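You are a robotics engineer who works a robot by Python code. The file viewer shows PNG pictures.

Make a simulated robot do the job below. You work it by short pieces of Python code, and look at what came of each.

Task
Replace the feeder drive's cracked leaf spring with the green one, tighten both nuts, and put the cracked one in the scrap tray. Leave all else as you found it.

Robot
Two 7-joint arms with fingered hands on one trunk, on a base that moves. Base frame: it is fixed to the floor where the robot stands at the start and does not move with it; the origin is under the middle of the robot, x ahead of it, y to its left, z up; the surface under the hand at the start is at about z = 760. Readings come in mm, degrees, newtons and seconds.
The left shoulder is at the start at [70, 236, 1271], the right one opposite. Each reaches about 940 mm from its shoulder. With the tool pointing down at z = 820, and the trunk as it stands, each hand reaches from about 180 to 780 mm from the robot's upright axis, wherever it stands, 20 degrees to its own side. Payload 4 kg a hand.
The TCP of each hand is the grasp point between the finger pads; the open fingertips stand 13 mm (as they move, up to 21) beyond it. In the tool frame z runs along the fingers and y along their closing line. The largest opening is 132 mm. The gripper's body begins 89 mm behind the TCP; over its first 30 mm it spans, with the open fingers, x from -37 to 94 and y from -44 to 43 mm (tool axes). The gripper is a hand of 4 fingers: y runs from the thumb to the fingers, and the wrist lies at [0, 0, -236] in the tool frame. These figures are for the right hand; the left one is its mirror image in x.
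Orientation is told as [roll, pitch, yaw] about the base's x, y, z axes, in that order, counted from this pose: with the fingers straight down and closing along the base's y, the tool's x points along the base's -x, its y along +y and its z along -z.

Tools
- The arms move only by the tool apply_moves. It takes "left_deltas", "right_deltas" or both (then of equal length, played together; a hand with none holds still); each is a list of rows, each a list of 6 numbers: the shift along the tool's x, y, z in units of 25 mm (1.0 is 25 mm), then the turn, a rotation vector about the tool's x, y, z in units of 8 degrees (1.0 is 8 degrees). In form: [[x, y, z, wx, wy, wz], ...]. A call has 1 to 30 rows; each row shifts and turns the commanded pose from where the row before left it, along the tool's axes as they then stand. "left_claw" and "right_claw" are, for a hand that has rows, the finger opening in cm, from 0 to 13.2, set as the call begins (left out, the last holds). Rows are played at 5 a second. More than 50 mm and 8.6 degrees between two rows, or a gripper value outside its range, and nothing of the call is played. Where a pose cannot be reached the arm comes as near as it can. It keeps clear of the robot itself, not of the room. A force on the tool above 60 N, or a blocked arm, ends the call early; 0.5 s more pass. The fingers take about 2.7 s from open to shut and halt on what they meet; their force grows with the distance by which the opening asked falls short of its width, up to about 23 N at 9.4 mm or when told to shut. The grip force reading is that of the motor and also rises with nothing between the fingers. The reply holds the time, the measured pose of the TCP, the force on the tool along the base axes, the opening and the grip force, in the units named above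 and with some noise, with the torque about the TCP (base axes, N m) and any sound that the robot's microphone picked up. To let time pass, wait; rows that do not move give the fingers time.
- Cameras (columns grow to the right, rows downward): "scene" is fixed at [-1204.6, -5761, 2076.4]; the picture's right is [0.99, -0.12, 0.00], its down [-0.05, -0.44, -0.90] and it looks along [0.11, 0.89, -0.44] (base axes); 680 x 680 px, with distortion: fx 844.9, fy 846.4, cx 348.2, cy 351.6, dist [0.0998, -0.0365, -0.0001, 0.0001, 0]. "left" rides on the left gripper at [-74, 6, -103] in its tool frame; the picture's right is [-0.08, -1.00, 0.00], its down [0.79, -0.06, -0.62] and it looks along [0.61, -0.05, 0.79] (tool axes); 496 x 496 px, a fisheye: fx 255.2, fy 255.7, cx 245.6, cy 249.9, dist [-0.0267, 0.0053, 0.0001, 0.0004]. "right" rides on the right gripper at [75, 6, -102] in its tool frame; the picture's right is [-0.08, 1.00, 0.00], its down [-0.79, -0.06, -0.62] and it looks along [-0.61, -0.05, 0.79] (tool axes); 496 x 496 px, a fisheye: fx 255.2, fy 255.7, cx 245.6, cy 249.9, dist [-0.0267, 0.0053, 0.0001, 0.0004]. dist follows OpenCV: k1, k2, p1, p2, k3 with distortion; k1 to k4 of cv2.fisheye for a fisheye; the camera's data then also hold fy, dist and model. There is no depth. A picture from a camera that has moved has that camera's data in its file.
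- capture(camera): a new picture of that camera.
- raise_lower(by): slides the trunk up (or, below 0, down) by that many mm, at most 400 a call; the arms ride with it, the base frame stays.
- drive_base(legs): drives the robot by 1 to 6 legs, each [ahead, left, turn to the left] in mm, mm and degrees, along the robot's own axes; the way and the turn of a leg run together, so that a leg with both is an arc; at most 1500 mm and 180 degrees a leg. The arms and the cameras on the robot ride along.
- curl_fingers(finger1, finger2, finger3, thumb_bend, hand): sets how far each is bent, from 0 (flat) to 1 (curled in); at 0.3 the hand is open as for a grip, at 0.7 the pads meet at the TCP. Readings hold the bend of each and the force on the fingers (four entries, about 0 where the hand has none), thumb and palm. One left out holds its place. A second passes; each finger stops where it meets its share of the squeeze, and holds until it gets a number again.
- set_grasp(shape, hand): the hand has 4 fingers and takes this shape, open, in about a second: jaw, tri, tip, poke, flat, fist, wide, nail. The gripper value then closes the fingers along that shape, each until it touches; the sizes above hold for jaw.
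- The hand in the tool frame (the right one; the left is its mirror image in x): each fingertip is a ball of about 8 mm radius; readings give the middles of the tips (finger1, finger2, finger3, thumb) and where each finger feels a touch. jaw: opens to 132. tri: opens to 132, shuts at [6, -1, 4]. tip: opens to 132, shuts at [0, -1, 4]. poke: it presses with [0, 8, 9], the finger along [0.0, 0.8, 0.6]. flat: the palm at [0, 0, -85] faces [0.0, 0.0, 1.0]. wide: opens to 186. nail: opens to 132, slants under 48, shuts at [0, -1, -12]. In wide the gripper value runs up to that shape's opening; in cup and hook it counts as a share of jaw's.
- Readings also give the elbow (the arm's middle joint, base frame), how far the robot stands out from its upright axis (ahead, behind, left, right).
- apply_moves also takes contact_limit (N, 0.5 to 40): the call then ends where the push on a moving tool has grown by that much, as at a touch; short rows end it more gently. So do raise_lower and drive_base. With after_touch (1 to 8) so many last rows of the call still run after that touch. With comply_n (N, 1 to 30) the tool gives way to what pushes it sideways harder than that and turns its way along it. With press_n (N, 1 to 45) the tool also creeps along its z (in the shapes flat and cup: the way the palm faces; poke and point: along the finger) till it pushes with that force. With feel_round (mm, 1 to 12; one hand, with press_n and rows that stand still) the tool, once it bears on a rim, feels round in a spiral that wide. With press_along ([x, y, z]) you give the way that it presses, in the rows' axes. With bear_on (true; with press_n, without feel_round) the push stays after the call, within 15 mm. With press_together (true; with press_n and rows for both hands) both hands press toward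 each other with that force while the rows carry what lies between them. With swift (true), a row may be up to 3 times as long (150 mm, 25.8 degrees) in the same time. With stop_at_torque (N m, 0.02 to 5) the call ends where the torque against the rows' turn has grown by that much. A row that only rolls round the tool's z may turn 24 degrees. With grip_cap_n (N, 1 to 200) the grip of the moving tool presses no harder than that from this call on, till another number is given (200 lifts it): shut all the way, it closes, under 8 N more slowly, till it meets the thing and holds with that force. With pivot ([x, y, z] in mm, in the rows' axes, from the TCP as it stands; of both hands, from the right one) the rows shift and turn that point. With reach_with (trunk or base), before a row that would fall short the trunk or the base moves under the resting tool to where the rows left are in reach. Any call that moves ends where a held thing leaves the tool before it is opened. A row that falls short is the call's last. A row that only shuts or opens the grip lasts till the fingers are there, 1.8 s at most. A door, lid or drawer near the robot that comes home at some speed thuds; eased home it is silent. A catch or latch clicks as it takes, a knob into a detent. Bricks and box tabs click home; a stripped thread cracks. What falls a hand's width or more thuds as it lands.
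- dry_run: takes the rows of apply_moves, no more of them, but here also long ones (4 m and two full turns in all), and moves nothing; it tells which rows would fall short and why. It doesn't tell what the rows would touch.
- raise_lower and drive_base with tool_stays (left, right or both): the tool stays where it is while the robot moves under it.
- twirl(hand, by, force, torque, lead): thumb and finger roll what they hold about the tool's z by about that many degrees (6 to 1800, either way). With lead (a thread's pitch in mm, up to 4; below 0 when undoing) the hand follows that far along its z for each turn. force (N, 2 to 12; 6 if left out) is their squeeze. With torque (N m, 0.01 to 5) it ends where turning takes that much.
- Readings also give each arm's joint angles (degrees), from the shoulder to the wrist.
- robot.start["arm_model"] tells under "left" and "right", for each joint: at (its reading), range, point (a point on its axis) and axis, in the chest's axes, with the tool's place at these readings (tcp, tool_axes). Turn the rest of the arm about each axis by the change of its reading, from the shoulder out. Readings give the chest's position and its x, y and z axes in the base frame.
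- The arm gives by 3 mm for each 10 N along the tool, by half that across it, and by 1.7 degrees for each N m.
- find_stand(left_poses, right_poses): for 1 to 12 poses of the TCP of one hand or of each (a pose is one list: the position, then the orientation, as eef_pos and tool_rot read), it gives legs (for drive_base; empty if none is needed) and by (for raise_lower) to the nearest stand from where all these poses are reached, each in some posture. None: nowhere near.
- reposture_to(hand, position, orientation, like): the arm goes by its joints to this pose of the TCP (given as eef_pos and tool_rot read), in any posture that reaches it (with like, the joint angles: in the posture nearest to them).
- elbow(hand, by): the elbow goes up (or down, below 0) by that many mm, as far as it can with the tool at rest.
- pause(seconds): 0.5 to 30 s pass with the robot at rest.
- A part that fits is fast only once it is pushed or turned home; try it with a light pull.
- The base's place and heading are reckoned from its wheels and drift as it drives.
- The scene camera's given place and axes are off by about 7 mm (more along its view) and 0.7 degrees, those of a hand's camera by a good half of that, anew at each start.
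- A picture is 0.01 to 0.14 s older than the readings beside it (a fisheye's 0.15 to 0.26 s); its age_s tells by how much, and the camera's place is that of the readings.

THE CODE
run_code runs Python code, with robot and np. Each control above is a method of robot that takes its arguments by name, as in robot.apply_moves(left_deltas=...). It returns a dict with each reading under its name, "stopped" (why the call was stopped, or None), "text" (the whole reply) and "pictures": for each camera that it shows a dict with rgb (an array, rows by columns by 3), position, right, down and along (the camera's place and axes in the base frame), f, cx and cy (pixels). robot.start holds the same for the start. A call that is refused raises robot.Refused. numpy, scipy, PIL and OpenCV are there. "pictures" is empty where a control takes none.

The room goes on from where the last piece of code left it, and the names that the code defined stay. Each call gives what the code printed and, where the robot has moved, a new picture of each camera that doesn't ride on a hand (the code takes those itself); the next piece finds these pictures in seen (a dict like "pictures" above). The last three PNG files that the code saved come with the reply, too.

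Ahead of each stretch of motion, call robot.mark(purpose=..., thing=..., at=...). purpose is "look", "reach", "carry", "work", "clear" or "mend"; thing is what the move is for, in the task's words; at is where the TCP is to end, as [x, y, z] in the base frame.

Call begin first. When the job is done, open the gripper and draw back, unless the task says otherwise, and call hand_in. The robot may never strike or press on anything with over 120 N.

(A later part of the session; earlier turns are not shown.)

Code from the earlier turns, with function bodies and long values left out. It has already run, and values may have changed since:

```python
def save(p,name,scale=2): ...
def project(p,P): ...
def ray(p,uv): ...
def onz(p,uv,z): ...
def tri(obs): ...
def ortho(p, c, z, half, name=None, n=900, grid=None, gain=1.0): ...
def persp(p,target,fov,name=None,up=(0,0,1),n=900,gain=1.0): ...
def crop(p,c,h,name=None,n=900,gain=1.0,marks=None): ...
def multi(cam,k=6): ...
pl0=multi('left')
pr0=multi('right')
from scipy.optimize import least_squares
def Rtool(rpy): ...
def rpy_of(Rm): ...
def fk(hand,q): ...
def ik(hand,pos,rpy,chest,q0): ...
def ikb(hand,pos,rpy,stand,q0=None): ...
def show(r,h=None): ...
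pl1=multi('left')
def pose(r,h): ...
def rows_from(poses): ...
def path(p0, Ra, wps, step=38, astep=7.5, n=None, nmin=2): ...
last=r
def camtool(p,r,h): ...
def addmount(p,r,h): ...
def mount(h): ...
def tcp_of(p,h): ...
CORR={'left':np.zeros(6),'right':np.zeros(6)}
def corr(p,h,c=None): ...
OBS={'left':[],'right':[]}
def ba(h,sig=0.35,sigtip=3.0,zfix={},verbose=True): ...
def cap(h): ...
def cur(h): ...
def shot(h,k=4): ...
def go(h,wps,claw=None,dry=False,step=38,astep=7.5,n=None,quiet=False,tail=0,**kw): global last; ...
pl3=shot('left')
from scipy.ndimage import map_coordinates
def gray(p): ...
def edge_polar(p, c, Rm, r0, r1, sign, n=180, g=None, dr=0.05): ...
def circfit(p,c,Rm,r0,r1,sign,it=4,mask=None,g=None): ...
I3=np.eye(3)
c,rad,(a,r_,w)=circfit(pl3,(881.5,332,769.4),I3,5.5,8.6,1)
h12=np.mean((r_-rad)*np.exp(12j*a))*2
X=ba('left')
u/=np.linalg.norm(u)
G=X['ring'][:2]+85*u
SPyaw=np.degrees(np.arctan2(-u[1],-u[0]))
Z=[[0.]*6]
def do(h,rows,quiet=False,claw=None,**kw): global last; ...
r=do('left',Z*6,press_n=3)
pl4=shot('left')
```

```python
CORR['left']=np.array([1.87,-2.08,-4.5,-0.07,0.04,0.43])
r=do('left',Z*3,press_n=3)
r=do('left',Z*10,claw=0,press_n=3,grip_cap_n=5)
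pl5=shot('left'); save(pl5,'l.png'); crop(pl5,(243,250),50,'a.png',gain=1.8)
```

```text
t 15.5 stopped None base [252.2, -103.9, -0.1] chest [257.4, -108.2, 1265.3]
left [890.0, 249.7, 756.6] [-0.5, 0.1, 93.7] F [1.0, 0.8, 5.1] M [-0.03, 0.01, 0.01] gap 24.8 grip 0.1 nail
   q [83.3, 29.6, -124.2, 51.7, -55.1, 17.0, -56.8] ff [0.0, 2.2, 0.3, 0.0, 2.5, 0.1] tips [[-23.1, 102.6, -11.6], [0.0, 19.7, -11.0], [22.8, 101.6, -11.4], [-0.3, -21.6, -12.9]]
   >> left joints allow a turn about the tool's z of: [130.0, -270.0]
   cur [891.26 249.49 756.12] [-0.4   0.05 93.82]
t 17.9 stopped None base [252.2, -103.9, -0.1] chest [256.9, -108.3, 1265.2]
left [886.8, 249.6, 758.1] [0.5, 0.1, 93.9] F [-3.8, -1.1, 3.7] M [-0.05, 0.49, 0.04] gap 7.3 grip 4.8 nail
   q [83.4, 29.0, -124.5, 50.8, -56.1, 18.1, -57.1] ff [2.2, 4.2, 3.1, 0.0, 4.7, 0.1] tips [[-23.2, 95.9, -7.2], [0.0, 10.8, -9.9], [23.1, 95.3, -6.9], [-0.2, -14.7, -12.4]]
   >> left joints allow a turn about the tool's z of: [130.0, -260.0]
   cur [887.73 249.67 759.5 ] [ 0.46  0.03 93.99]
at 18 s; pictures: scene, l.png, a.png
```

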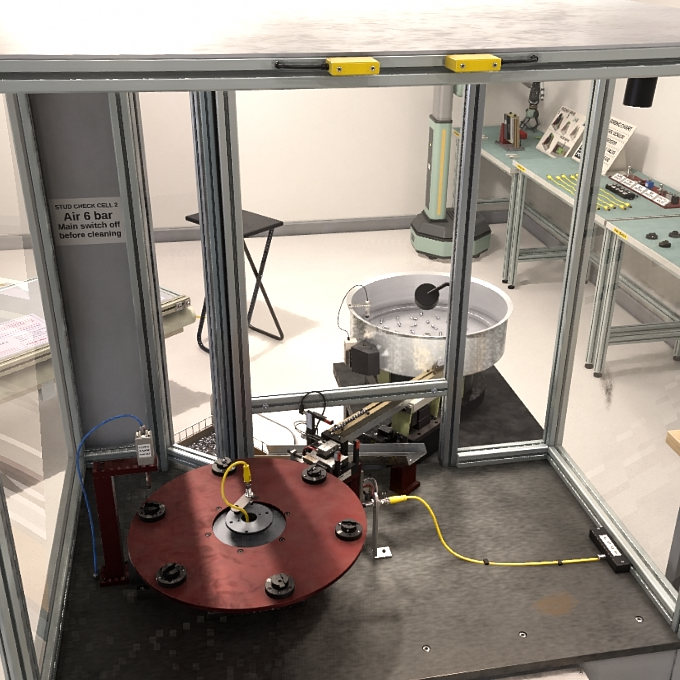

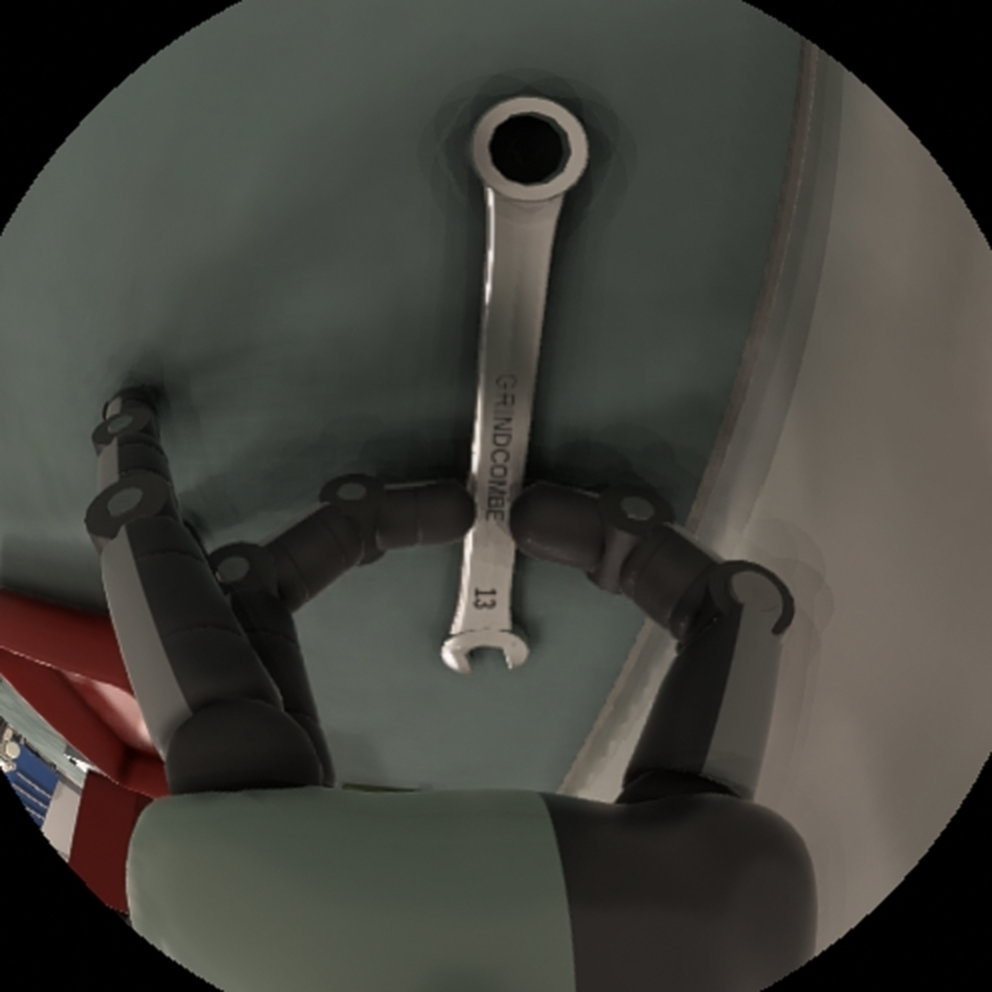

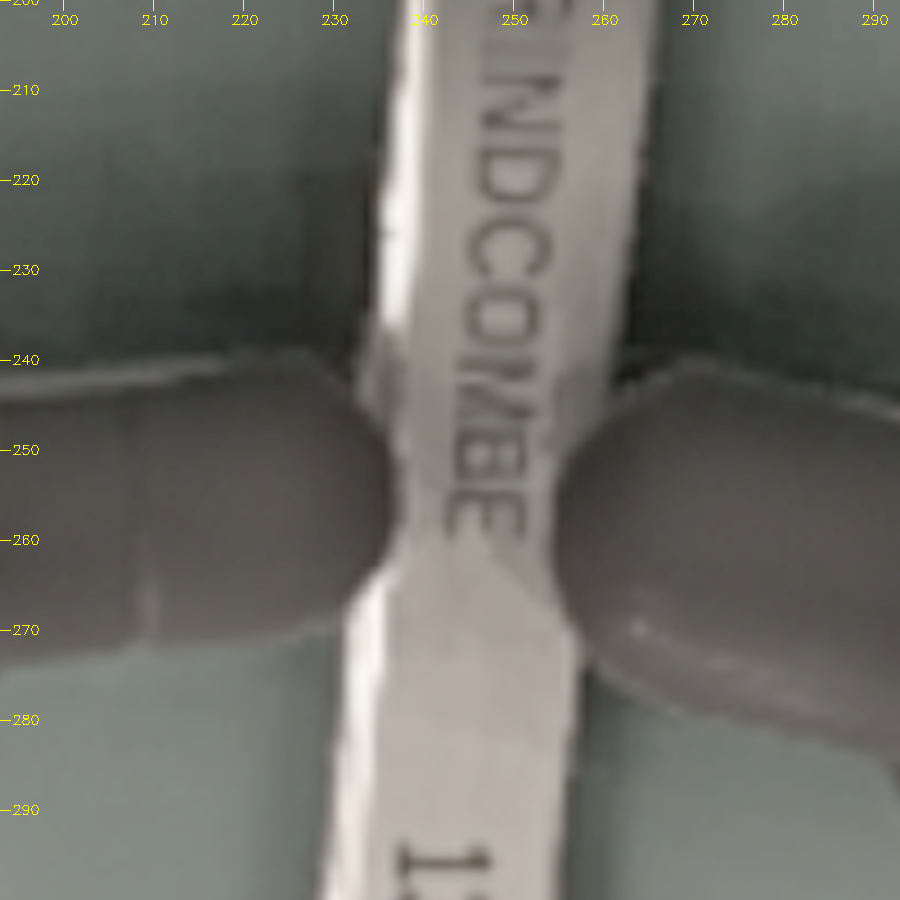

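```python
robot.mark(purpose='carry',thing='spanner',at=[500,-200,985])
r=do('left',[[0,0,-0.2,0,0,0],[0,0,-0.32,0,0,0],[0,0,-0.32,0,0,0],[0,0.05,-0.32,0,0,0]])
pl6=shot('left'); save(pl6,'l.png'); crop(pl6,(243,250),50,'a.png',gain=1.8)
```

```text
t 19.2 stopped None base [252.2, -103.9, -0.1] chest [257.9, -107.9, 1265.2]
left [888.0, 248.2, 784.3] [-0.2, 0.0, 93.8] F [0.7, -0.9, -0.3] M [0.01, -0.01, -0.05] gap 6.2 grip 4.8 nail
   q [87.0, 32.0, -123.2, 57.1, -58.2, 15.5, -55.7] ff [0.1, 5.5, 0.0, 0.0, 5.9, 0.0] tips [[-23.6, 83.0, 1.7], [0.0, 10.8, -9.9], [23.2, 90.7, -3.5], [-0.4, -15.7, -11.7]]
   >> left joints allow a turn about the tool's z of: [130.0, -260.0]
   cur [886.77 248.02 786.82] [-0.21 -0.02 93.85]
at 19 s; pictures: scene, l.png, a.png
```

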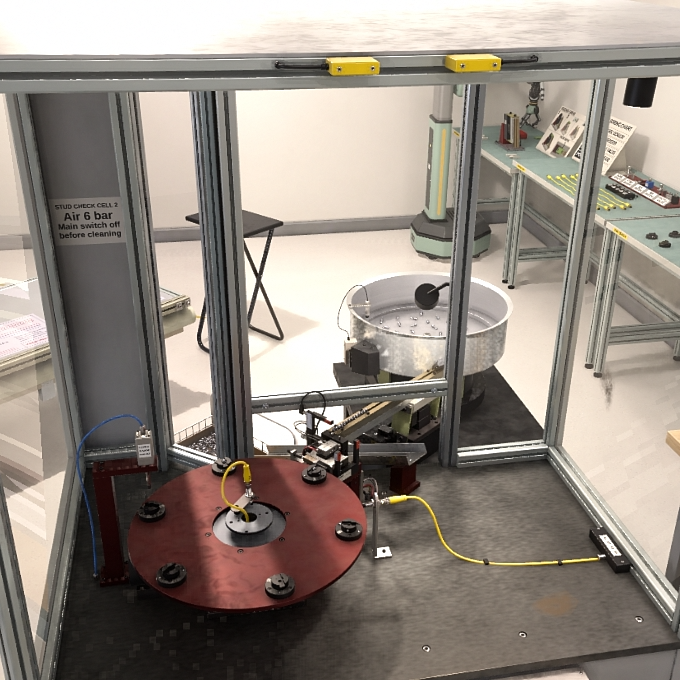

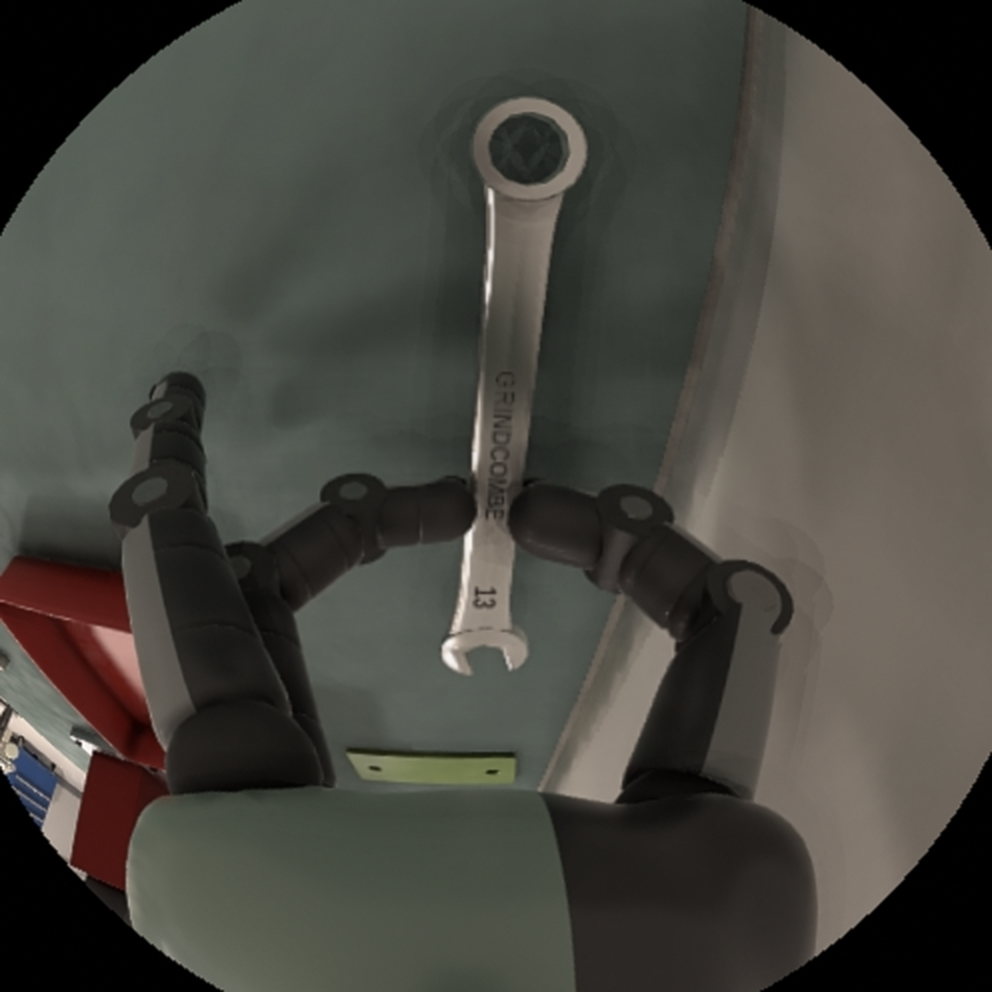

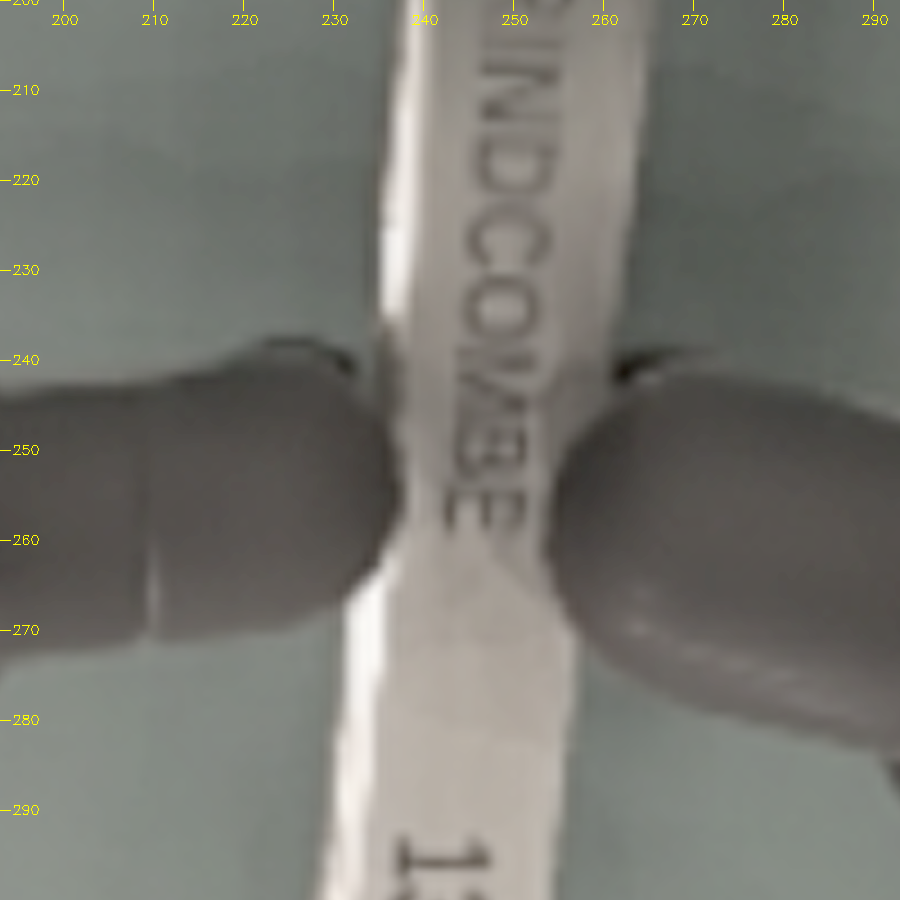

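```python
crop(pl0,(220,130),40,'a.png',gain=1.2); crop(pl1,(169,248),30,'b.png',gain=1.2); crop(pr0,(428,165),25,'c.png',gain=1.2)
tasks=[('left',(480,35,780),(0,0,94)),('left',(480,35,780),(0,0,-86)),('left',(495,-160,965),(0,0,-25)),('left',(495,-240,965),(0,0,25)),('left',(495,-235,965),(0,0,-25)),('left',(495,-320,965),(0,0,25)),('right',(585,-237,960),(0,0,93)),('right',(585,-198,965),(0,0,30)),('right',(588,-277,1020),(0,0,30)),('right',(470,-350,760),(0,0,30))]
for st in [(165,-165,0,1370),(165,-185,0,1370),(140,-200,0,1340)]:
    print(st)
    for h,pos,rpy in tasks:
        q,e,el=ikb(h,pos,rpy,st); print('  ',h,pos,rpy,q.round(0),round(e,1),el.round(0))
```

```text
(165, -165, 0, 1370)
   left (480, 35, 780) (0, 0, 94) [  53.   46. -101.  112.  -61.  -37.  -27.] 0.0 [ 278.  464. 1205.]
   left (480, 35, 780) (0, 0, -86) [  84.   16. -147.  116.  -42.  -28. -172.] 39.5 [ 405.  319. 1312.]
   left (495, -160, 965) (0, 0, -25) [  84.   10. -102.  120.  -81.  -12.  -96.] 0.0 [ 416.  268. 1326.]
   left (495, -240, 965) (0, 0, 25) [ 81.  -2. -99. 107. -84. -11. -46.] 0.0 [ 412.  191. 1313.]
   left (495, -235, 965) (0, 0, -25) [  84.   -2. -102.  108.  -81.   -9.  -95.] 0.0 [ 415.  193. 1328.]
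   left (495, -320, 965) (0, 0, 25) [ 80. -15. -99.  91. -84.  -9. -49.] 0.0 [ 393.  117. 1313.]
   right (585, -237, 960) (0, 0, 93) [ 82.  24. -99. 111. -81. -11.  -6.] 0.0 [ 397. -348. 1322.]
   right (585, -198, 965) (0, 0, 30) [ 81.  18. -96. 107. -84. -11.  59.] 0.0 [ 406. -312. 1313.]
   right (588, -277, 1020) (0, 0, 30) [ 90.  32. -97. 119. -84.  -3.  57.] 0.0 [ 383. -389. 1366.]
   right (470, -350, 760) (0, 0, 30) [  52.   43. -104.  109.  -57.  -39.   28.] 0.0 [ 282. -449. 1195.]
(165, -185, 0, 1370)
   left (480, 35, 780) (0, 0, 94) [  52.   49. -101.  112.  -59.  -37.  -31.] 0.0 [ 267.  479. 1213.]
   left (480, 35, 780) (0, 0, -86) [  84.   18. -147.  116.  -43.  -29. -172.] 48.8 [ 402.  330. 1312.]
   left (495, -160, 965) (0, 0, -25) [  83.   14. -102.  122.  -81.  -13.  -97.] 0.0 [ 413.  289. 1325.]
   left (495, -240, 965) (0, 0, 25) [  81.    1. -100.  110.  -84.  -11.  -45.] 0.0 [ 414.  211. 1313.]
   left (495, -235, 965) (0, 0, -25) [  84.    1. -102.  111.  -81.  -10.  -95.] 0.0 [ 416.  213. 1328.]
   left (495, -320, 965) (0, 0, 25) [ 81. -12. -99.  95. -84.  -9. -48.] 0.0 [ 400.  135. 1313.]
   right (585, -237, 960) (0, 0, 93) [ 82.  21. -99. 109. -81. -11.  -5.] 0.0 [ 403. -328. 1322.]
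   right (585, -198, 965) (0, 0, 30) [ 81.  15. -96. 105. -84. -11.  60.] 0.0 [ 410. -292. 1313.]
   right (588, -277, 1020) (0, 0, 30) [ 90.  28. -97. 117. -84.  -3.  59.] 0.0 [ 392. -370. 1366.]
   right (470, -350, 760) (0, 0, 30) [  52.   40. -104.  108.  -59.  -39.   31.] 0.0 [ 292. -432. 1187.]
(140, -200, 0, 1340)
   left (480, 35, 780) (0, 0, 94) [  57.   51. -100.  114.  -63.  -32.  -30.] 0.0 [ 270.  490. 1205.]
   left (480, 35, 780) (0, 0, -86) [  90.   20. -147.  119.  -44.  -26. -172.] 54.3 [ 403.  343. 1316.]
   left (495, -160, 965) (0, 0, -25) [  87.   18.  -99.  123.  -83.   -8. -100.] 0.0 [ 411.  313. 1318.]
   left (495, -240, 965) (0, 0, 25) [ 86.   4. -98. 111. -84.  -7. -48.] 0.0 [ 419.  232. 1312.]
   left (495, -235, 965) (0, 0, -25) [ 87.   5. -99. 112. -82.  -6. -98.] 0.0 [ 419.  236. 1320.]
   left (495, -320, 965) (0, 0, 25) [ 86.  -9. -97.  97. -84.  -5. -49.] 0.0 [ 409.  154. 1311.]
   right (585, -237, 960) (0, 0, 93) [ 86.  18. -97. 105. -83.  -6.  -6.] 0.0 [ 409. -313. 1312.]
   right (585, -198, 965) (0, 0, 30) [ 86.  12. -96. 101. -84.  -5.  58.] 0.0 [ 416. -276. 1312.]
   right (588, -277, 1020) (0, 0, 30) [ 94.  25. -97. 112. -84.   2.  57.] 0.0 [ 398. -353. 1363.]
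   right (470, -350, 760) (0, 0, 30) [  56.   37. -103.  109.  -66.  -36.   37.] 0.0 [ 313. -420. 1172.]
at 19 s; pictures: a.png, b.png, c.png
```

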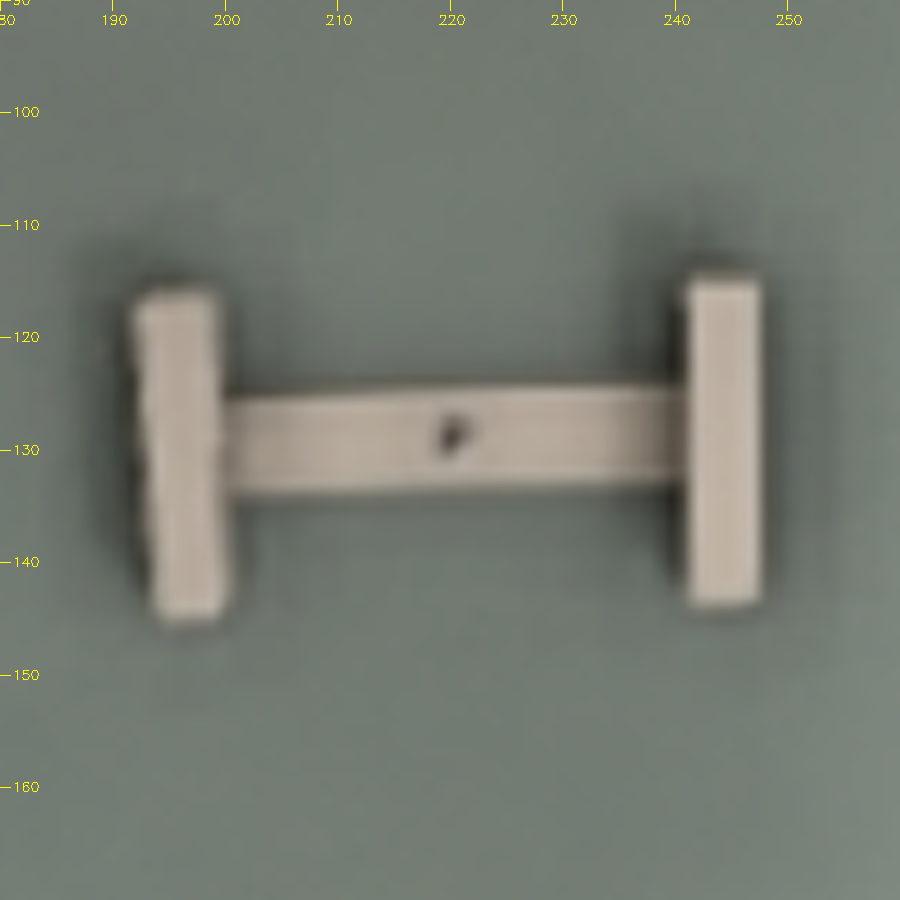

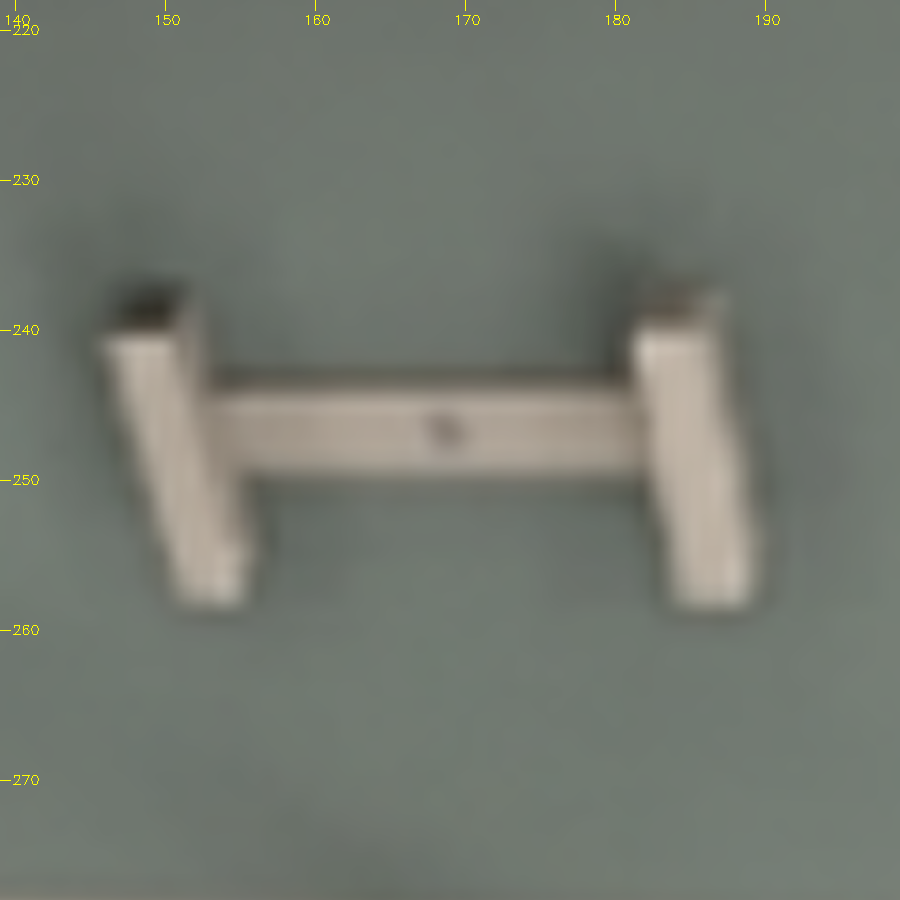

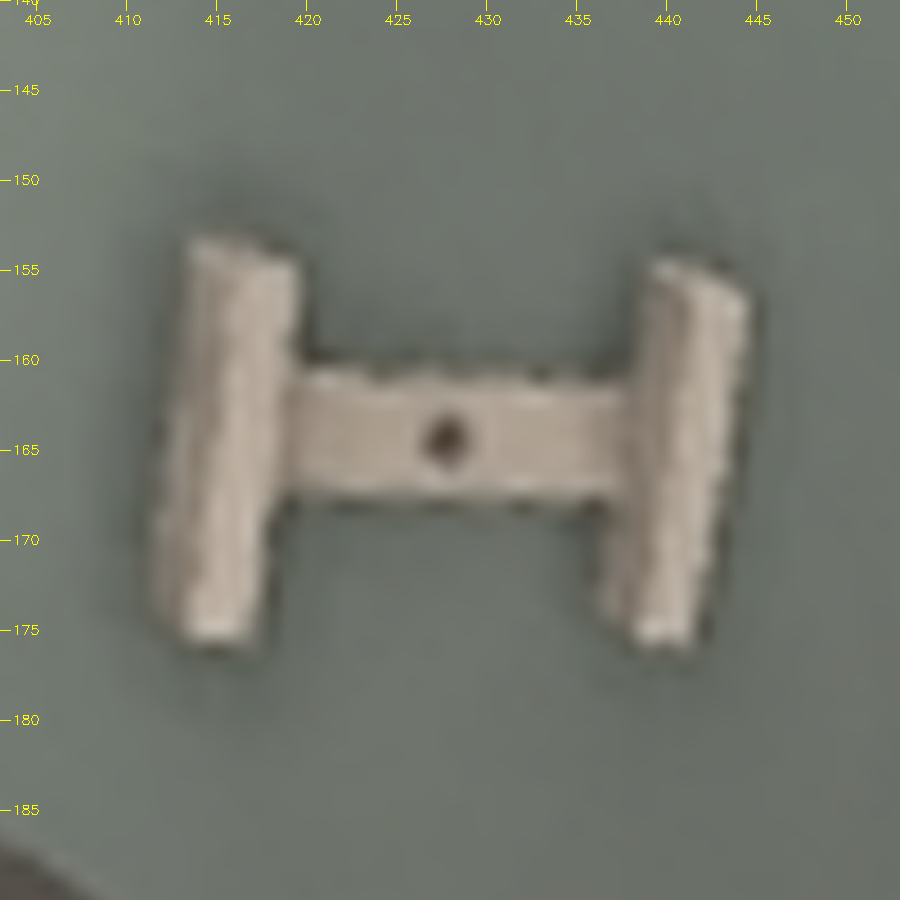

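```python
a0=corr(pl0,'left'); a1=corr(pl1,'left')
pairs=[((192,116.2),(146,240.3)),((199,115.8),(150.6,240.3)),((193.7,145),(150.8,258.3)),((200.3,145),(155.2,258.3)),((241,114.8),(181.3,240)),((247.6,114.8),(185.8,240)),((241.3,143.9),(184,258.4)),((247.7,143.7),(189,258.4)),((220.4,128.7),(168.7,246.7))]
for u0,u1 in pairs: print(tri([(a0,u0),(a1,u1)]))
```

```text
(array([502.74,  82.19, 777.9 ]), [0.01257374954480724, 0.012573749544876554])
(array([503.55,  71.  , 778.26]), [0.28040421427370943, 0.2804042142737661])
(array([452.91,  79.24, 777.91]), [0.2169722536648413, 0.2169722536647812])
(array([452.96,  68.5 , 777.11]), [0.5141768411746936, 0.5141768411748332])
(array([506.9 ,   3.88, 775.86]), [0.3874705750006345, 0.387470575000658])
(array([507.85,  -6.2 , 776.5 ]), [0.06923182745708141, 0.06923182745707399])
(array([457.73,   0.96, 776.86]), [0.6166513754483368, 0.6166513754483037])
(array([458.56,  -9.86, 776.57]), [0.1879497447393192, 0.18794974473939147])
(array([479.84,  36.39, 766.45]), [0.1340373342458206, 0.1340373342457346])
at 19 s; pictures: none, as the robot has not moved
```

```python
robot.mark(purpose='carry',thing='spanner',at=[480,50,775])
r=go('left',[((850,236,840),(0,0,94)),((720,180,865),(0,0,94)),((567,126,845),(0,0,93.6))],step=28,quiet=True)
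print(r['stopped'],r['left_finger_gap'],r['left_grip_force'])
pl7=shot('left')
r=robot.drive_base(legs=[[-87,-76,0]]); last=r; show(r)
pl8=shot('left'); save(pl7,'l0.png'); save(pl8,'l.png'); ortho(pl8,(480,40),776.5,80,'a.png',grid=10)
```

```text
stopped in row 9 (left hand): the held thing left the tool; the commanded pose is now the measured one 0.2 4.4
t 23.1 stopped None base [172.7, -187.5, 0.4] chest [174.0, -184.3, 1264.2]
left [692.2, 131.5, 862.3] [-0.3, -0.3, 94.2] F [0.1, 0.0, 0.1] M [0.01, 0.02, -0.01] gap 0.2 grip 5.0 nail
   q [98.4, 49.1, -118.7, 98.5, -67.0, 1.6, -37.6] ff [0.1, 0.0, 0.1, 0.1, 0.0, 0.0] tips [[-23.4, 88.9, -0.5], [0.5, 3.9, -11.6], [23.2, 85.6, 0.3], [0.3, -8.9, -12.2]]
right [577.8, -553.1, 1123.0] [0.1, 0.1, 0.2] F [-0.7, 0.4, 0.5] M [-0.05, 0.0, 0.01] gap 132.1 grip 0.1 jaw
   q [-11.9, 126.8, 23.2, 123.7, -74.2, 33.6, 50.1] ff [0.1, 0.1, 0.1, 0.1, 0.1, 0.0] tips [[23.1, 74.7, 5.0], [-0.6, 73.9, 5.3], [-22.2, 74.7, 5.2], [-0.1, -75.2, 4.5]]
at 23 s; pictures: scene, l0.png, l.png, a.png
```

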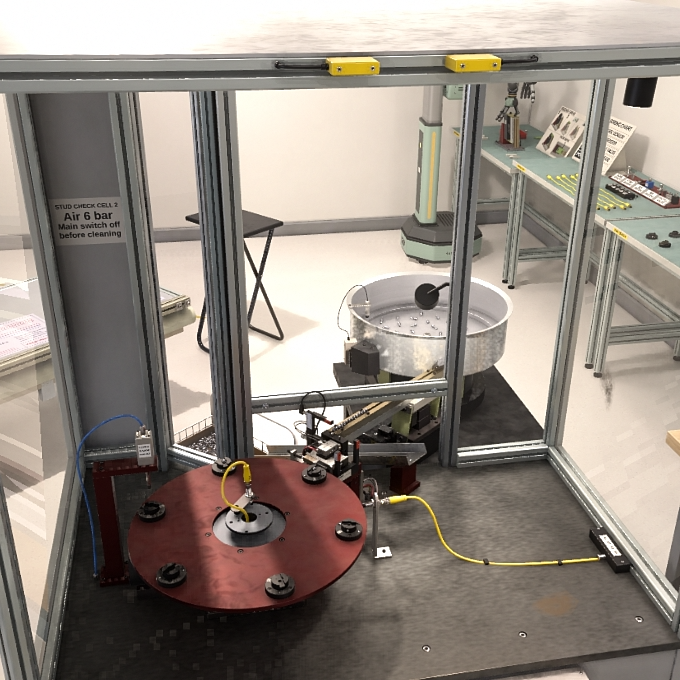

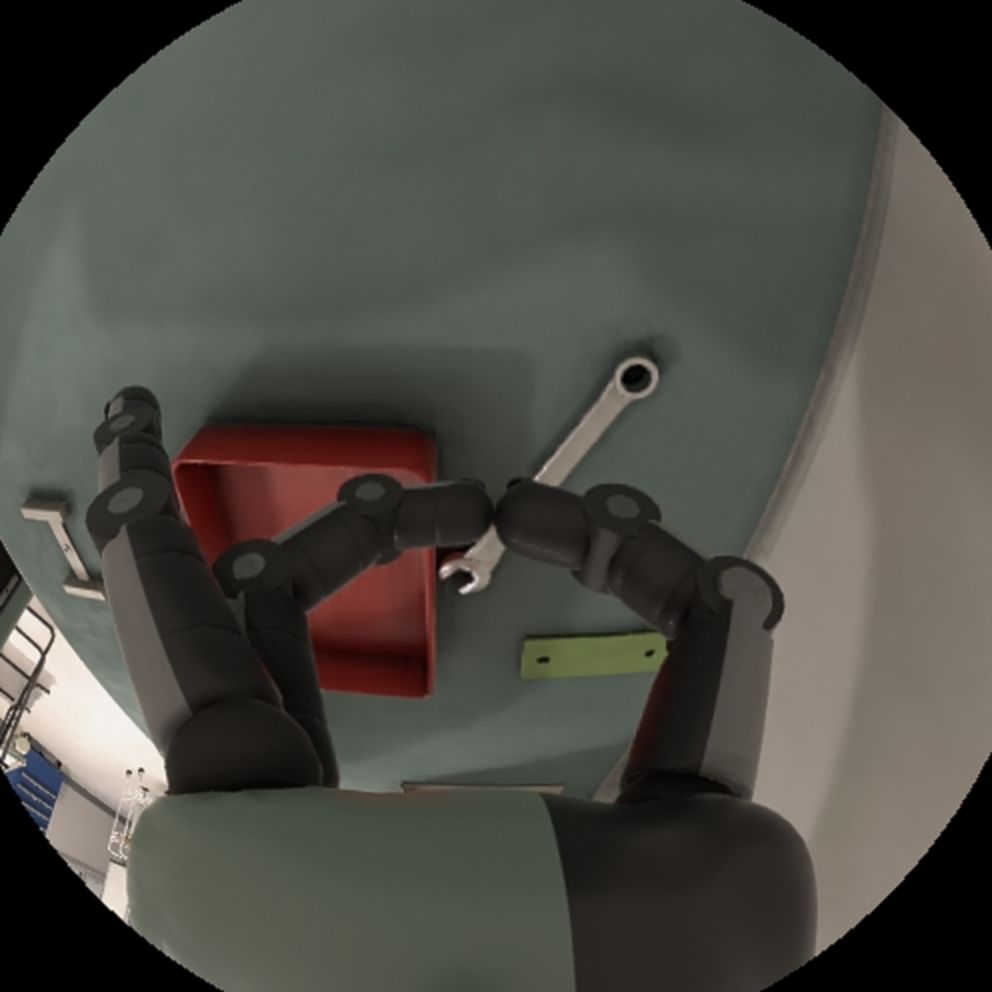

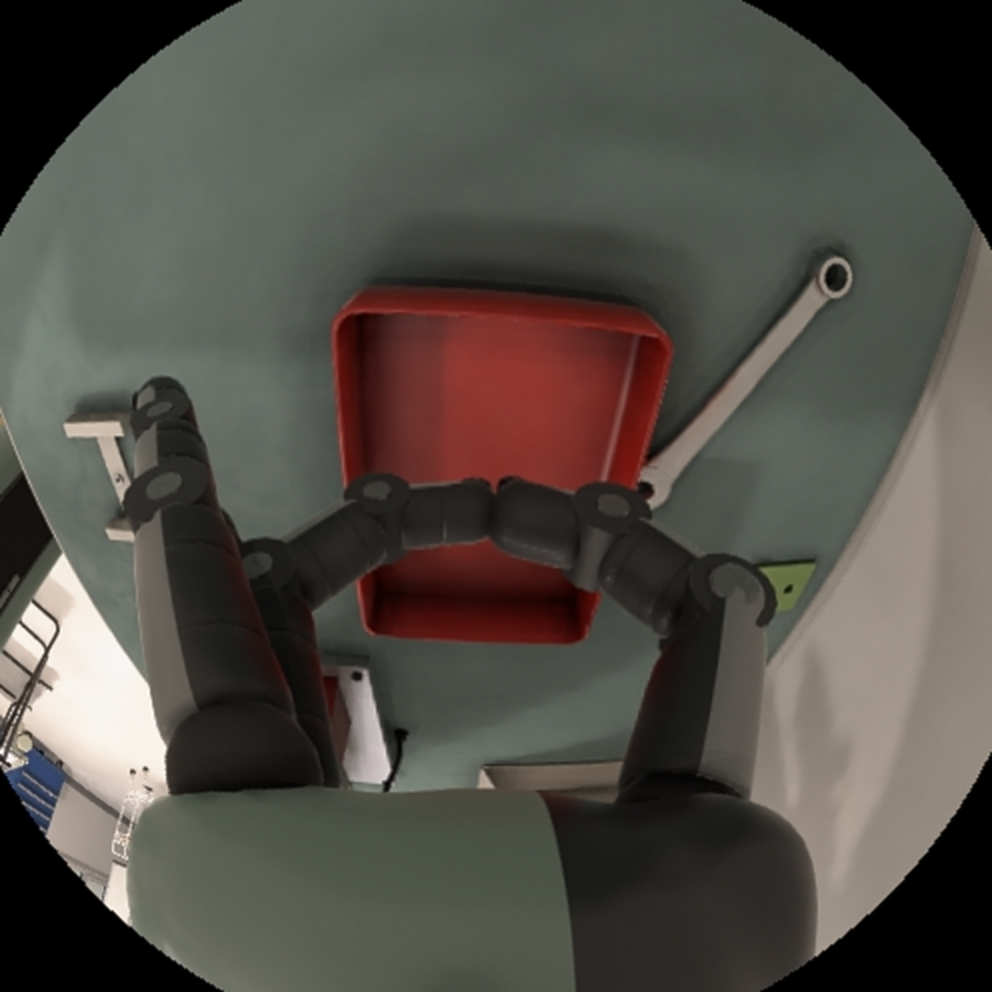

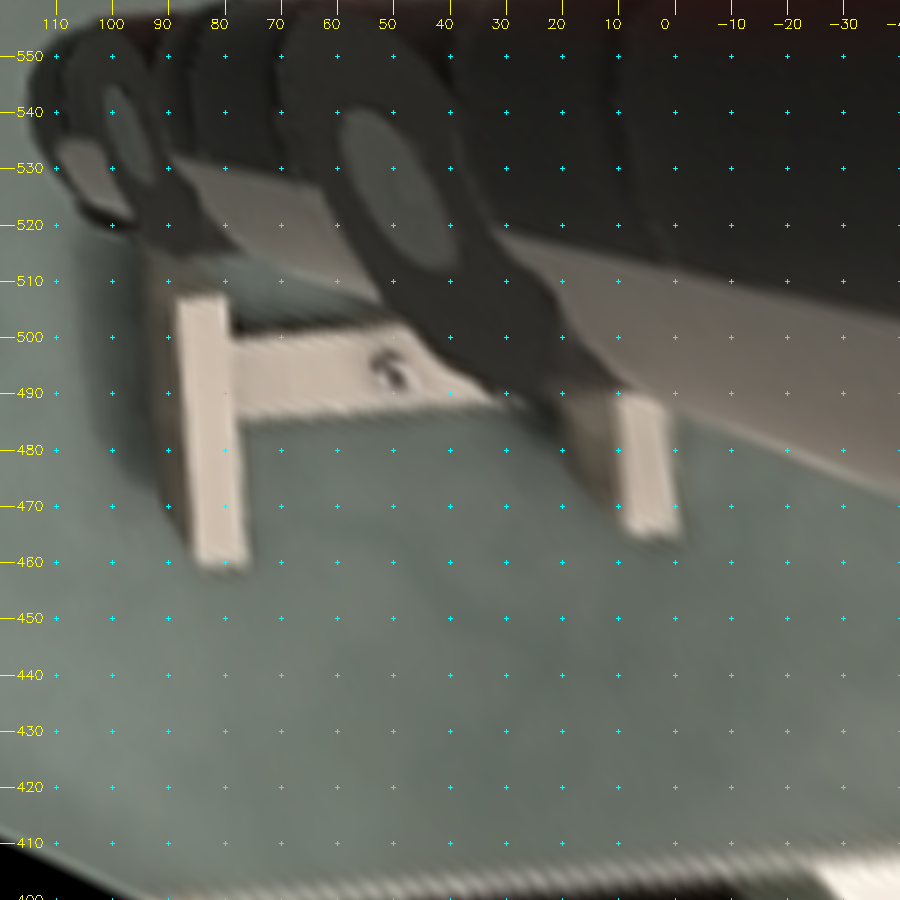

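```python
ortho(pl8,(780,130),765,130,'a.png',grid=20,gain=1.3)
ortho(pl7,(780,130),765,130,'b.png',grid=20,gain=1.3)
for u7,u8 in [((636,376),(834,276)),((178,462),(340,315)),((432,478),(668,345)),((430,693),(585,640))]:
    print(tri([(pl7,np.array(u7)/2),(pl8,np.array(u8)/2)]))
ortho(pl8,(720,80),802,130,'c.png',grid=20,gain=1.3)
```

```text
(array([842.62, 204.95, 767.71]), [0.5622368025306306, 0.5622368025306872])
(array([636.34, 150.08, 790.79]), [1.2195849503612606, 1.2195849503613034])
(array([759.75, 155.75, 790.57]), [1.4235437924093508, 1.4235437924093466])
(array([769.58, -15.6 , 795.01]), [0.5199661805907918, 0.5199661805909482])
at 23 s; pictures: a.png, b.png, c.png
```

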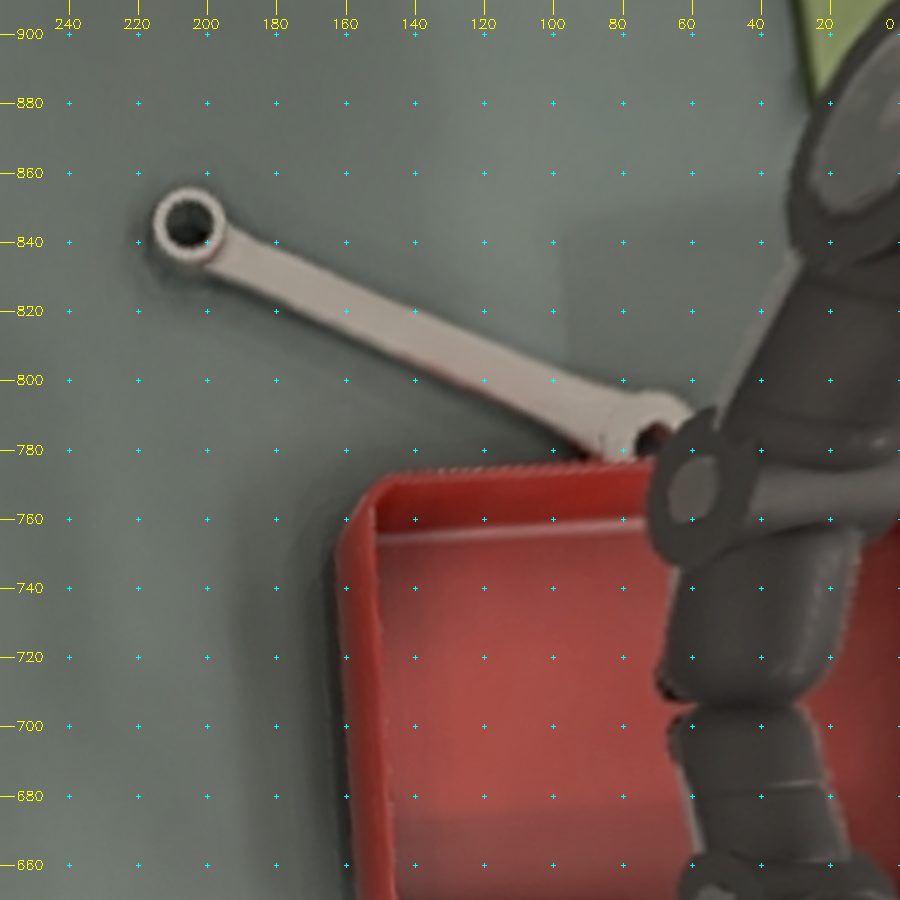

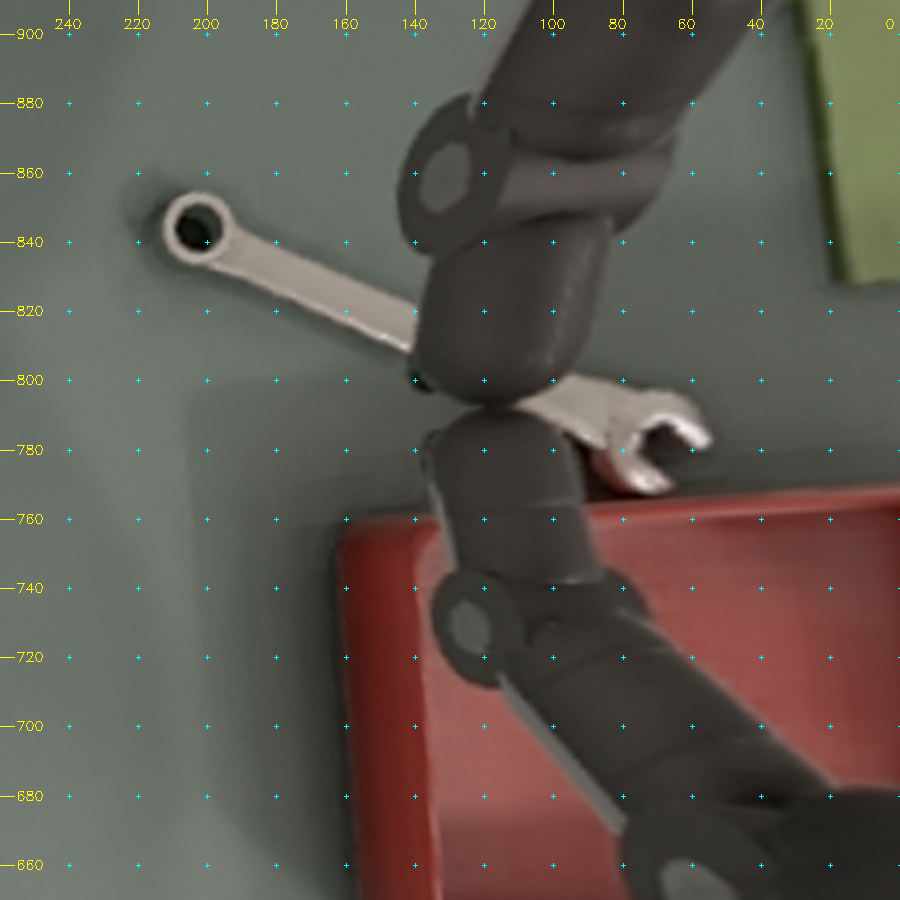

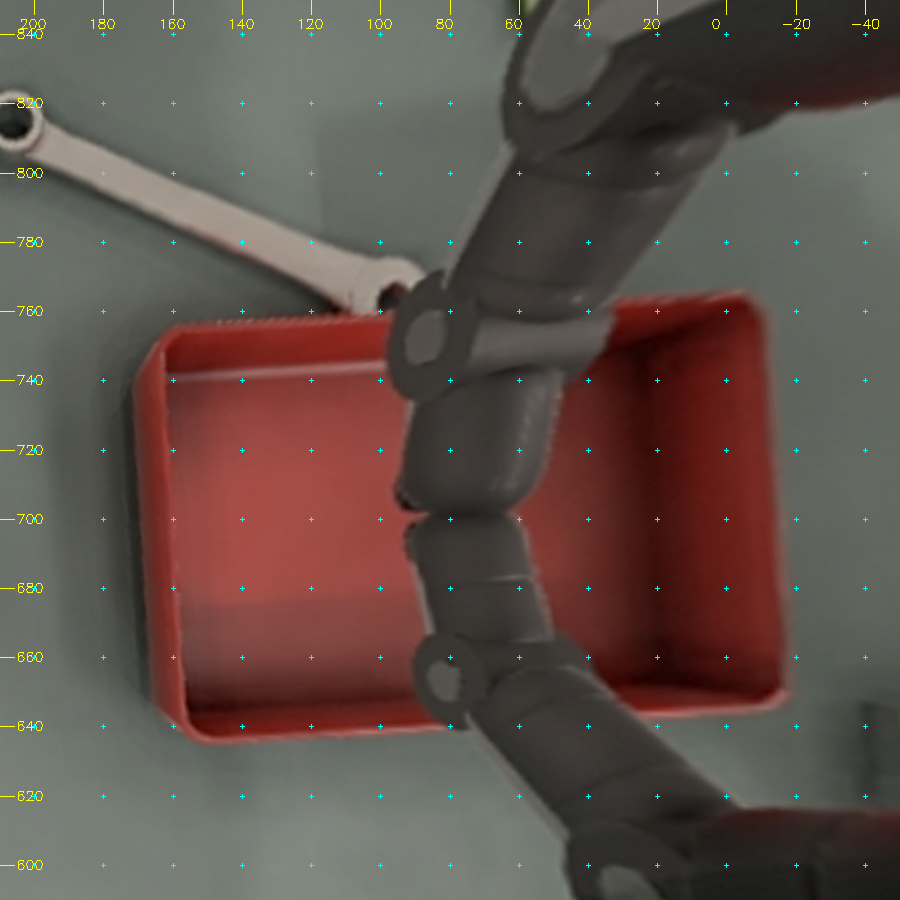

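```python
robot.mark(purpose='mend',thing='spanner',at=[808,127,773])
r=robot.set_grasp(shape='jaw',hand='left'); last=r
print(r['stopped'])
r=go('left',[((770,130,850),(0,0,78)),((810,131,815),(0,0,66))],claw=2.4,step=16,astep=4,tail=2)
pl9=shot('left'); save(pl9,'l.png'); ortho(pl9,(810,140),765.5,90,'a.png',grid=10,gain=1.3)
```

```text
None
t 27.1 stopped None base [172.9, -187.4, 0.4] chest [174.9, -183.7, 1264.6]
left [809.0, 130.5, 816.2] [0.1, 0.1, 66.1] F [-1.0, -0.5, 0.3] M [0.0, -0.02, 0.03] gap 24.9 grip 0.1 jaw
   q [91.5, 28.9, -124.8, 61.2, -59.9, 16.9, -77.7] ff [0.1, 0.0, 0.0, 0.0, 0.0, 0.1] tips [[-23.5, 17.4, 5.5], [0.0, 19.9, 4.9], [23.3, 20.2, 4.3], [-0.4, -22.0, 3.4]]
   >> left joints allow a turn about the tool's z of: [100.0, -270.0]
   cur [810.19 131.71 816.13] [ 0.06  0.26 66.14]
at 27 s; pictures: scene, l.png, a.png
```

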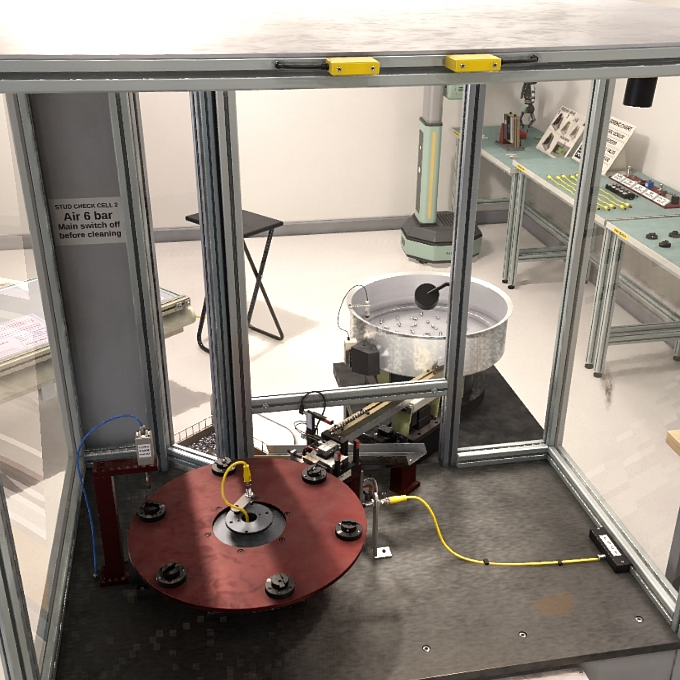

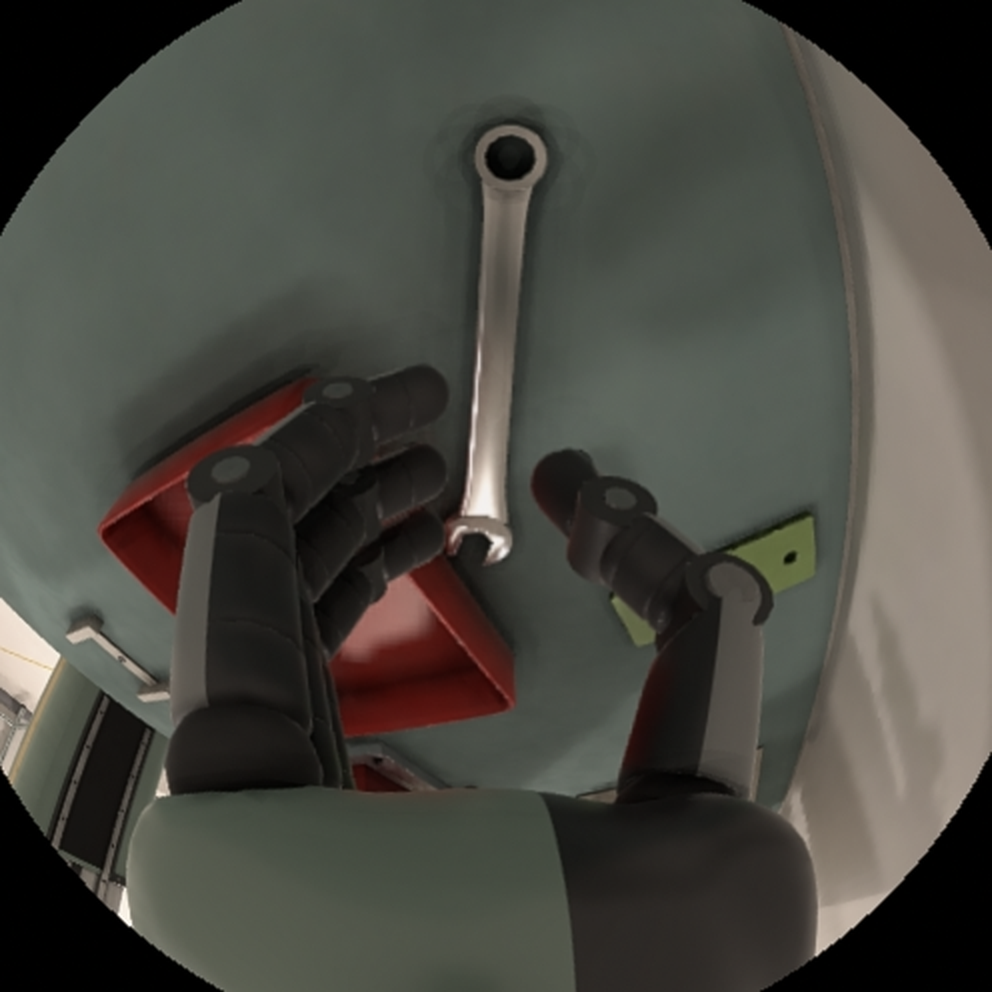

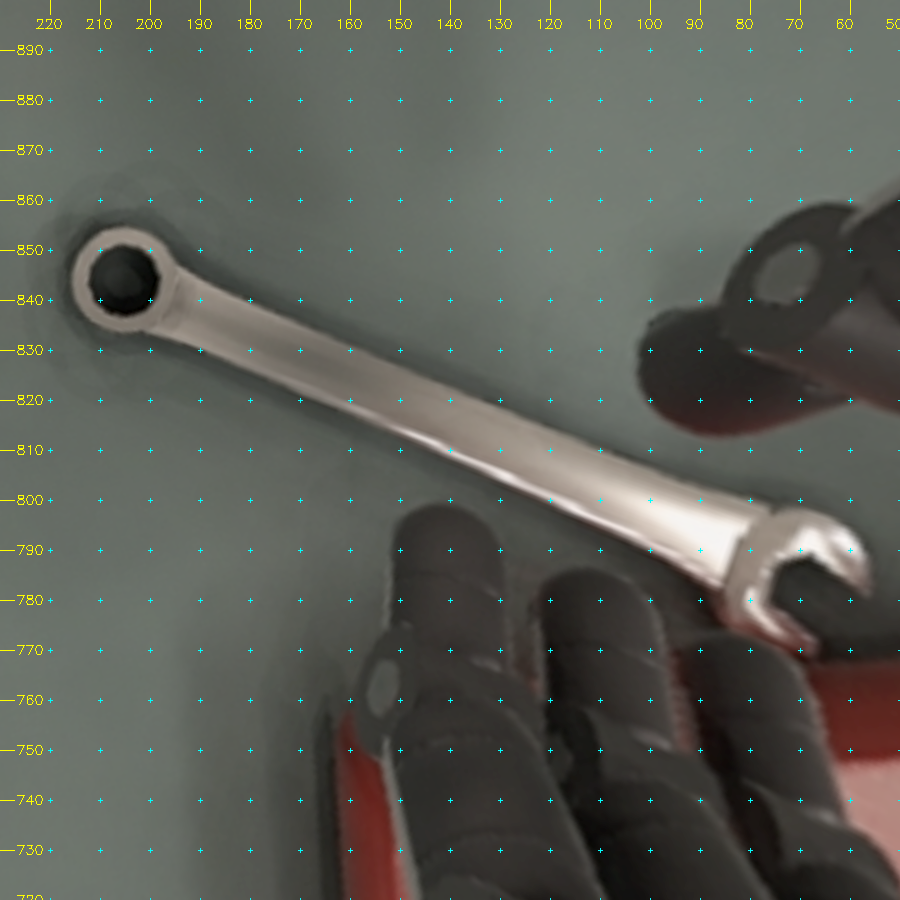

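```python
def intool(p,h,uv,axis,val):
    t,Rm=tcp_of(p,h); o=Rm.T@(np.asarray(p['position'])-t); d=Rm.T@ray(p,uv)
    return o+d*(val-o[axis])/d[axis]
for n,uv,x in [('tip1',(420,392),-23.5),('dip1',(337,390),-32.5),('dip1 outer',(305,385),-32),('pip1',(230,470),-33),('pip outer',(188,478),-33),('thumb ip',(620,497),-11),('thumb mp',(728,582),-13)]:
    print(n,intool(pl9,'left',np.array(uv)/2,0,x))
for uv in [(320,378),(98,530),(513,660),(513,708)]: print(onz(pl9,np.array(uv)/2,760),onz(pl9,np.array(uv)/2,795))
c,rad,_=circfit(pl9,(843.5,205,769),I3,5.5,8.6,1); print(c,rad)
```

```text
tip1 [-23.5   17.43   4.93]
dip1 [-32.5   32.78 -13.44]
dip1 outer [-32.    41.01 -10.19]
pip1 [-33.    43.89 -43.77]
pip outer [-33.    51.02 -46.48]
thumb ip [-11.   -30.19 -16.22]
thumb mp [-13.   -47.01 -44.47]
[756.2  158.12 760.  ] [773.84 168.41 795.  ]
[583.66 138.89 760.  ] [638.56 153.33 795.  ]
[767.86 -27.83 760.  ] [782.97  22.62 795.  ]
[749.93 -83.67 760.  ] [768.92 -21.16 795.  ]
[843.69 205.12 769.  ] 7.072027815901213
at 27 s; pictures: none, as the robot has not moved
```

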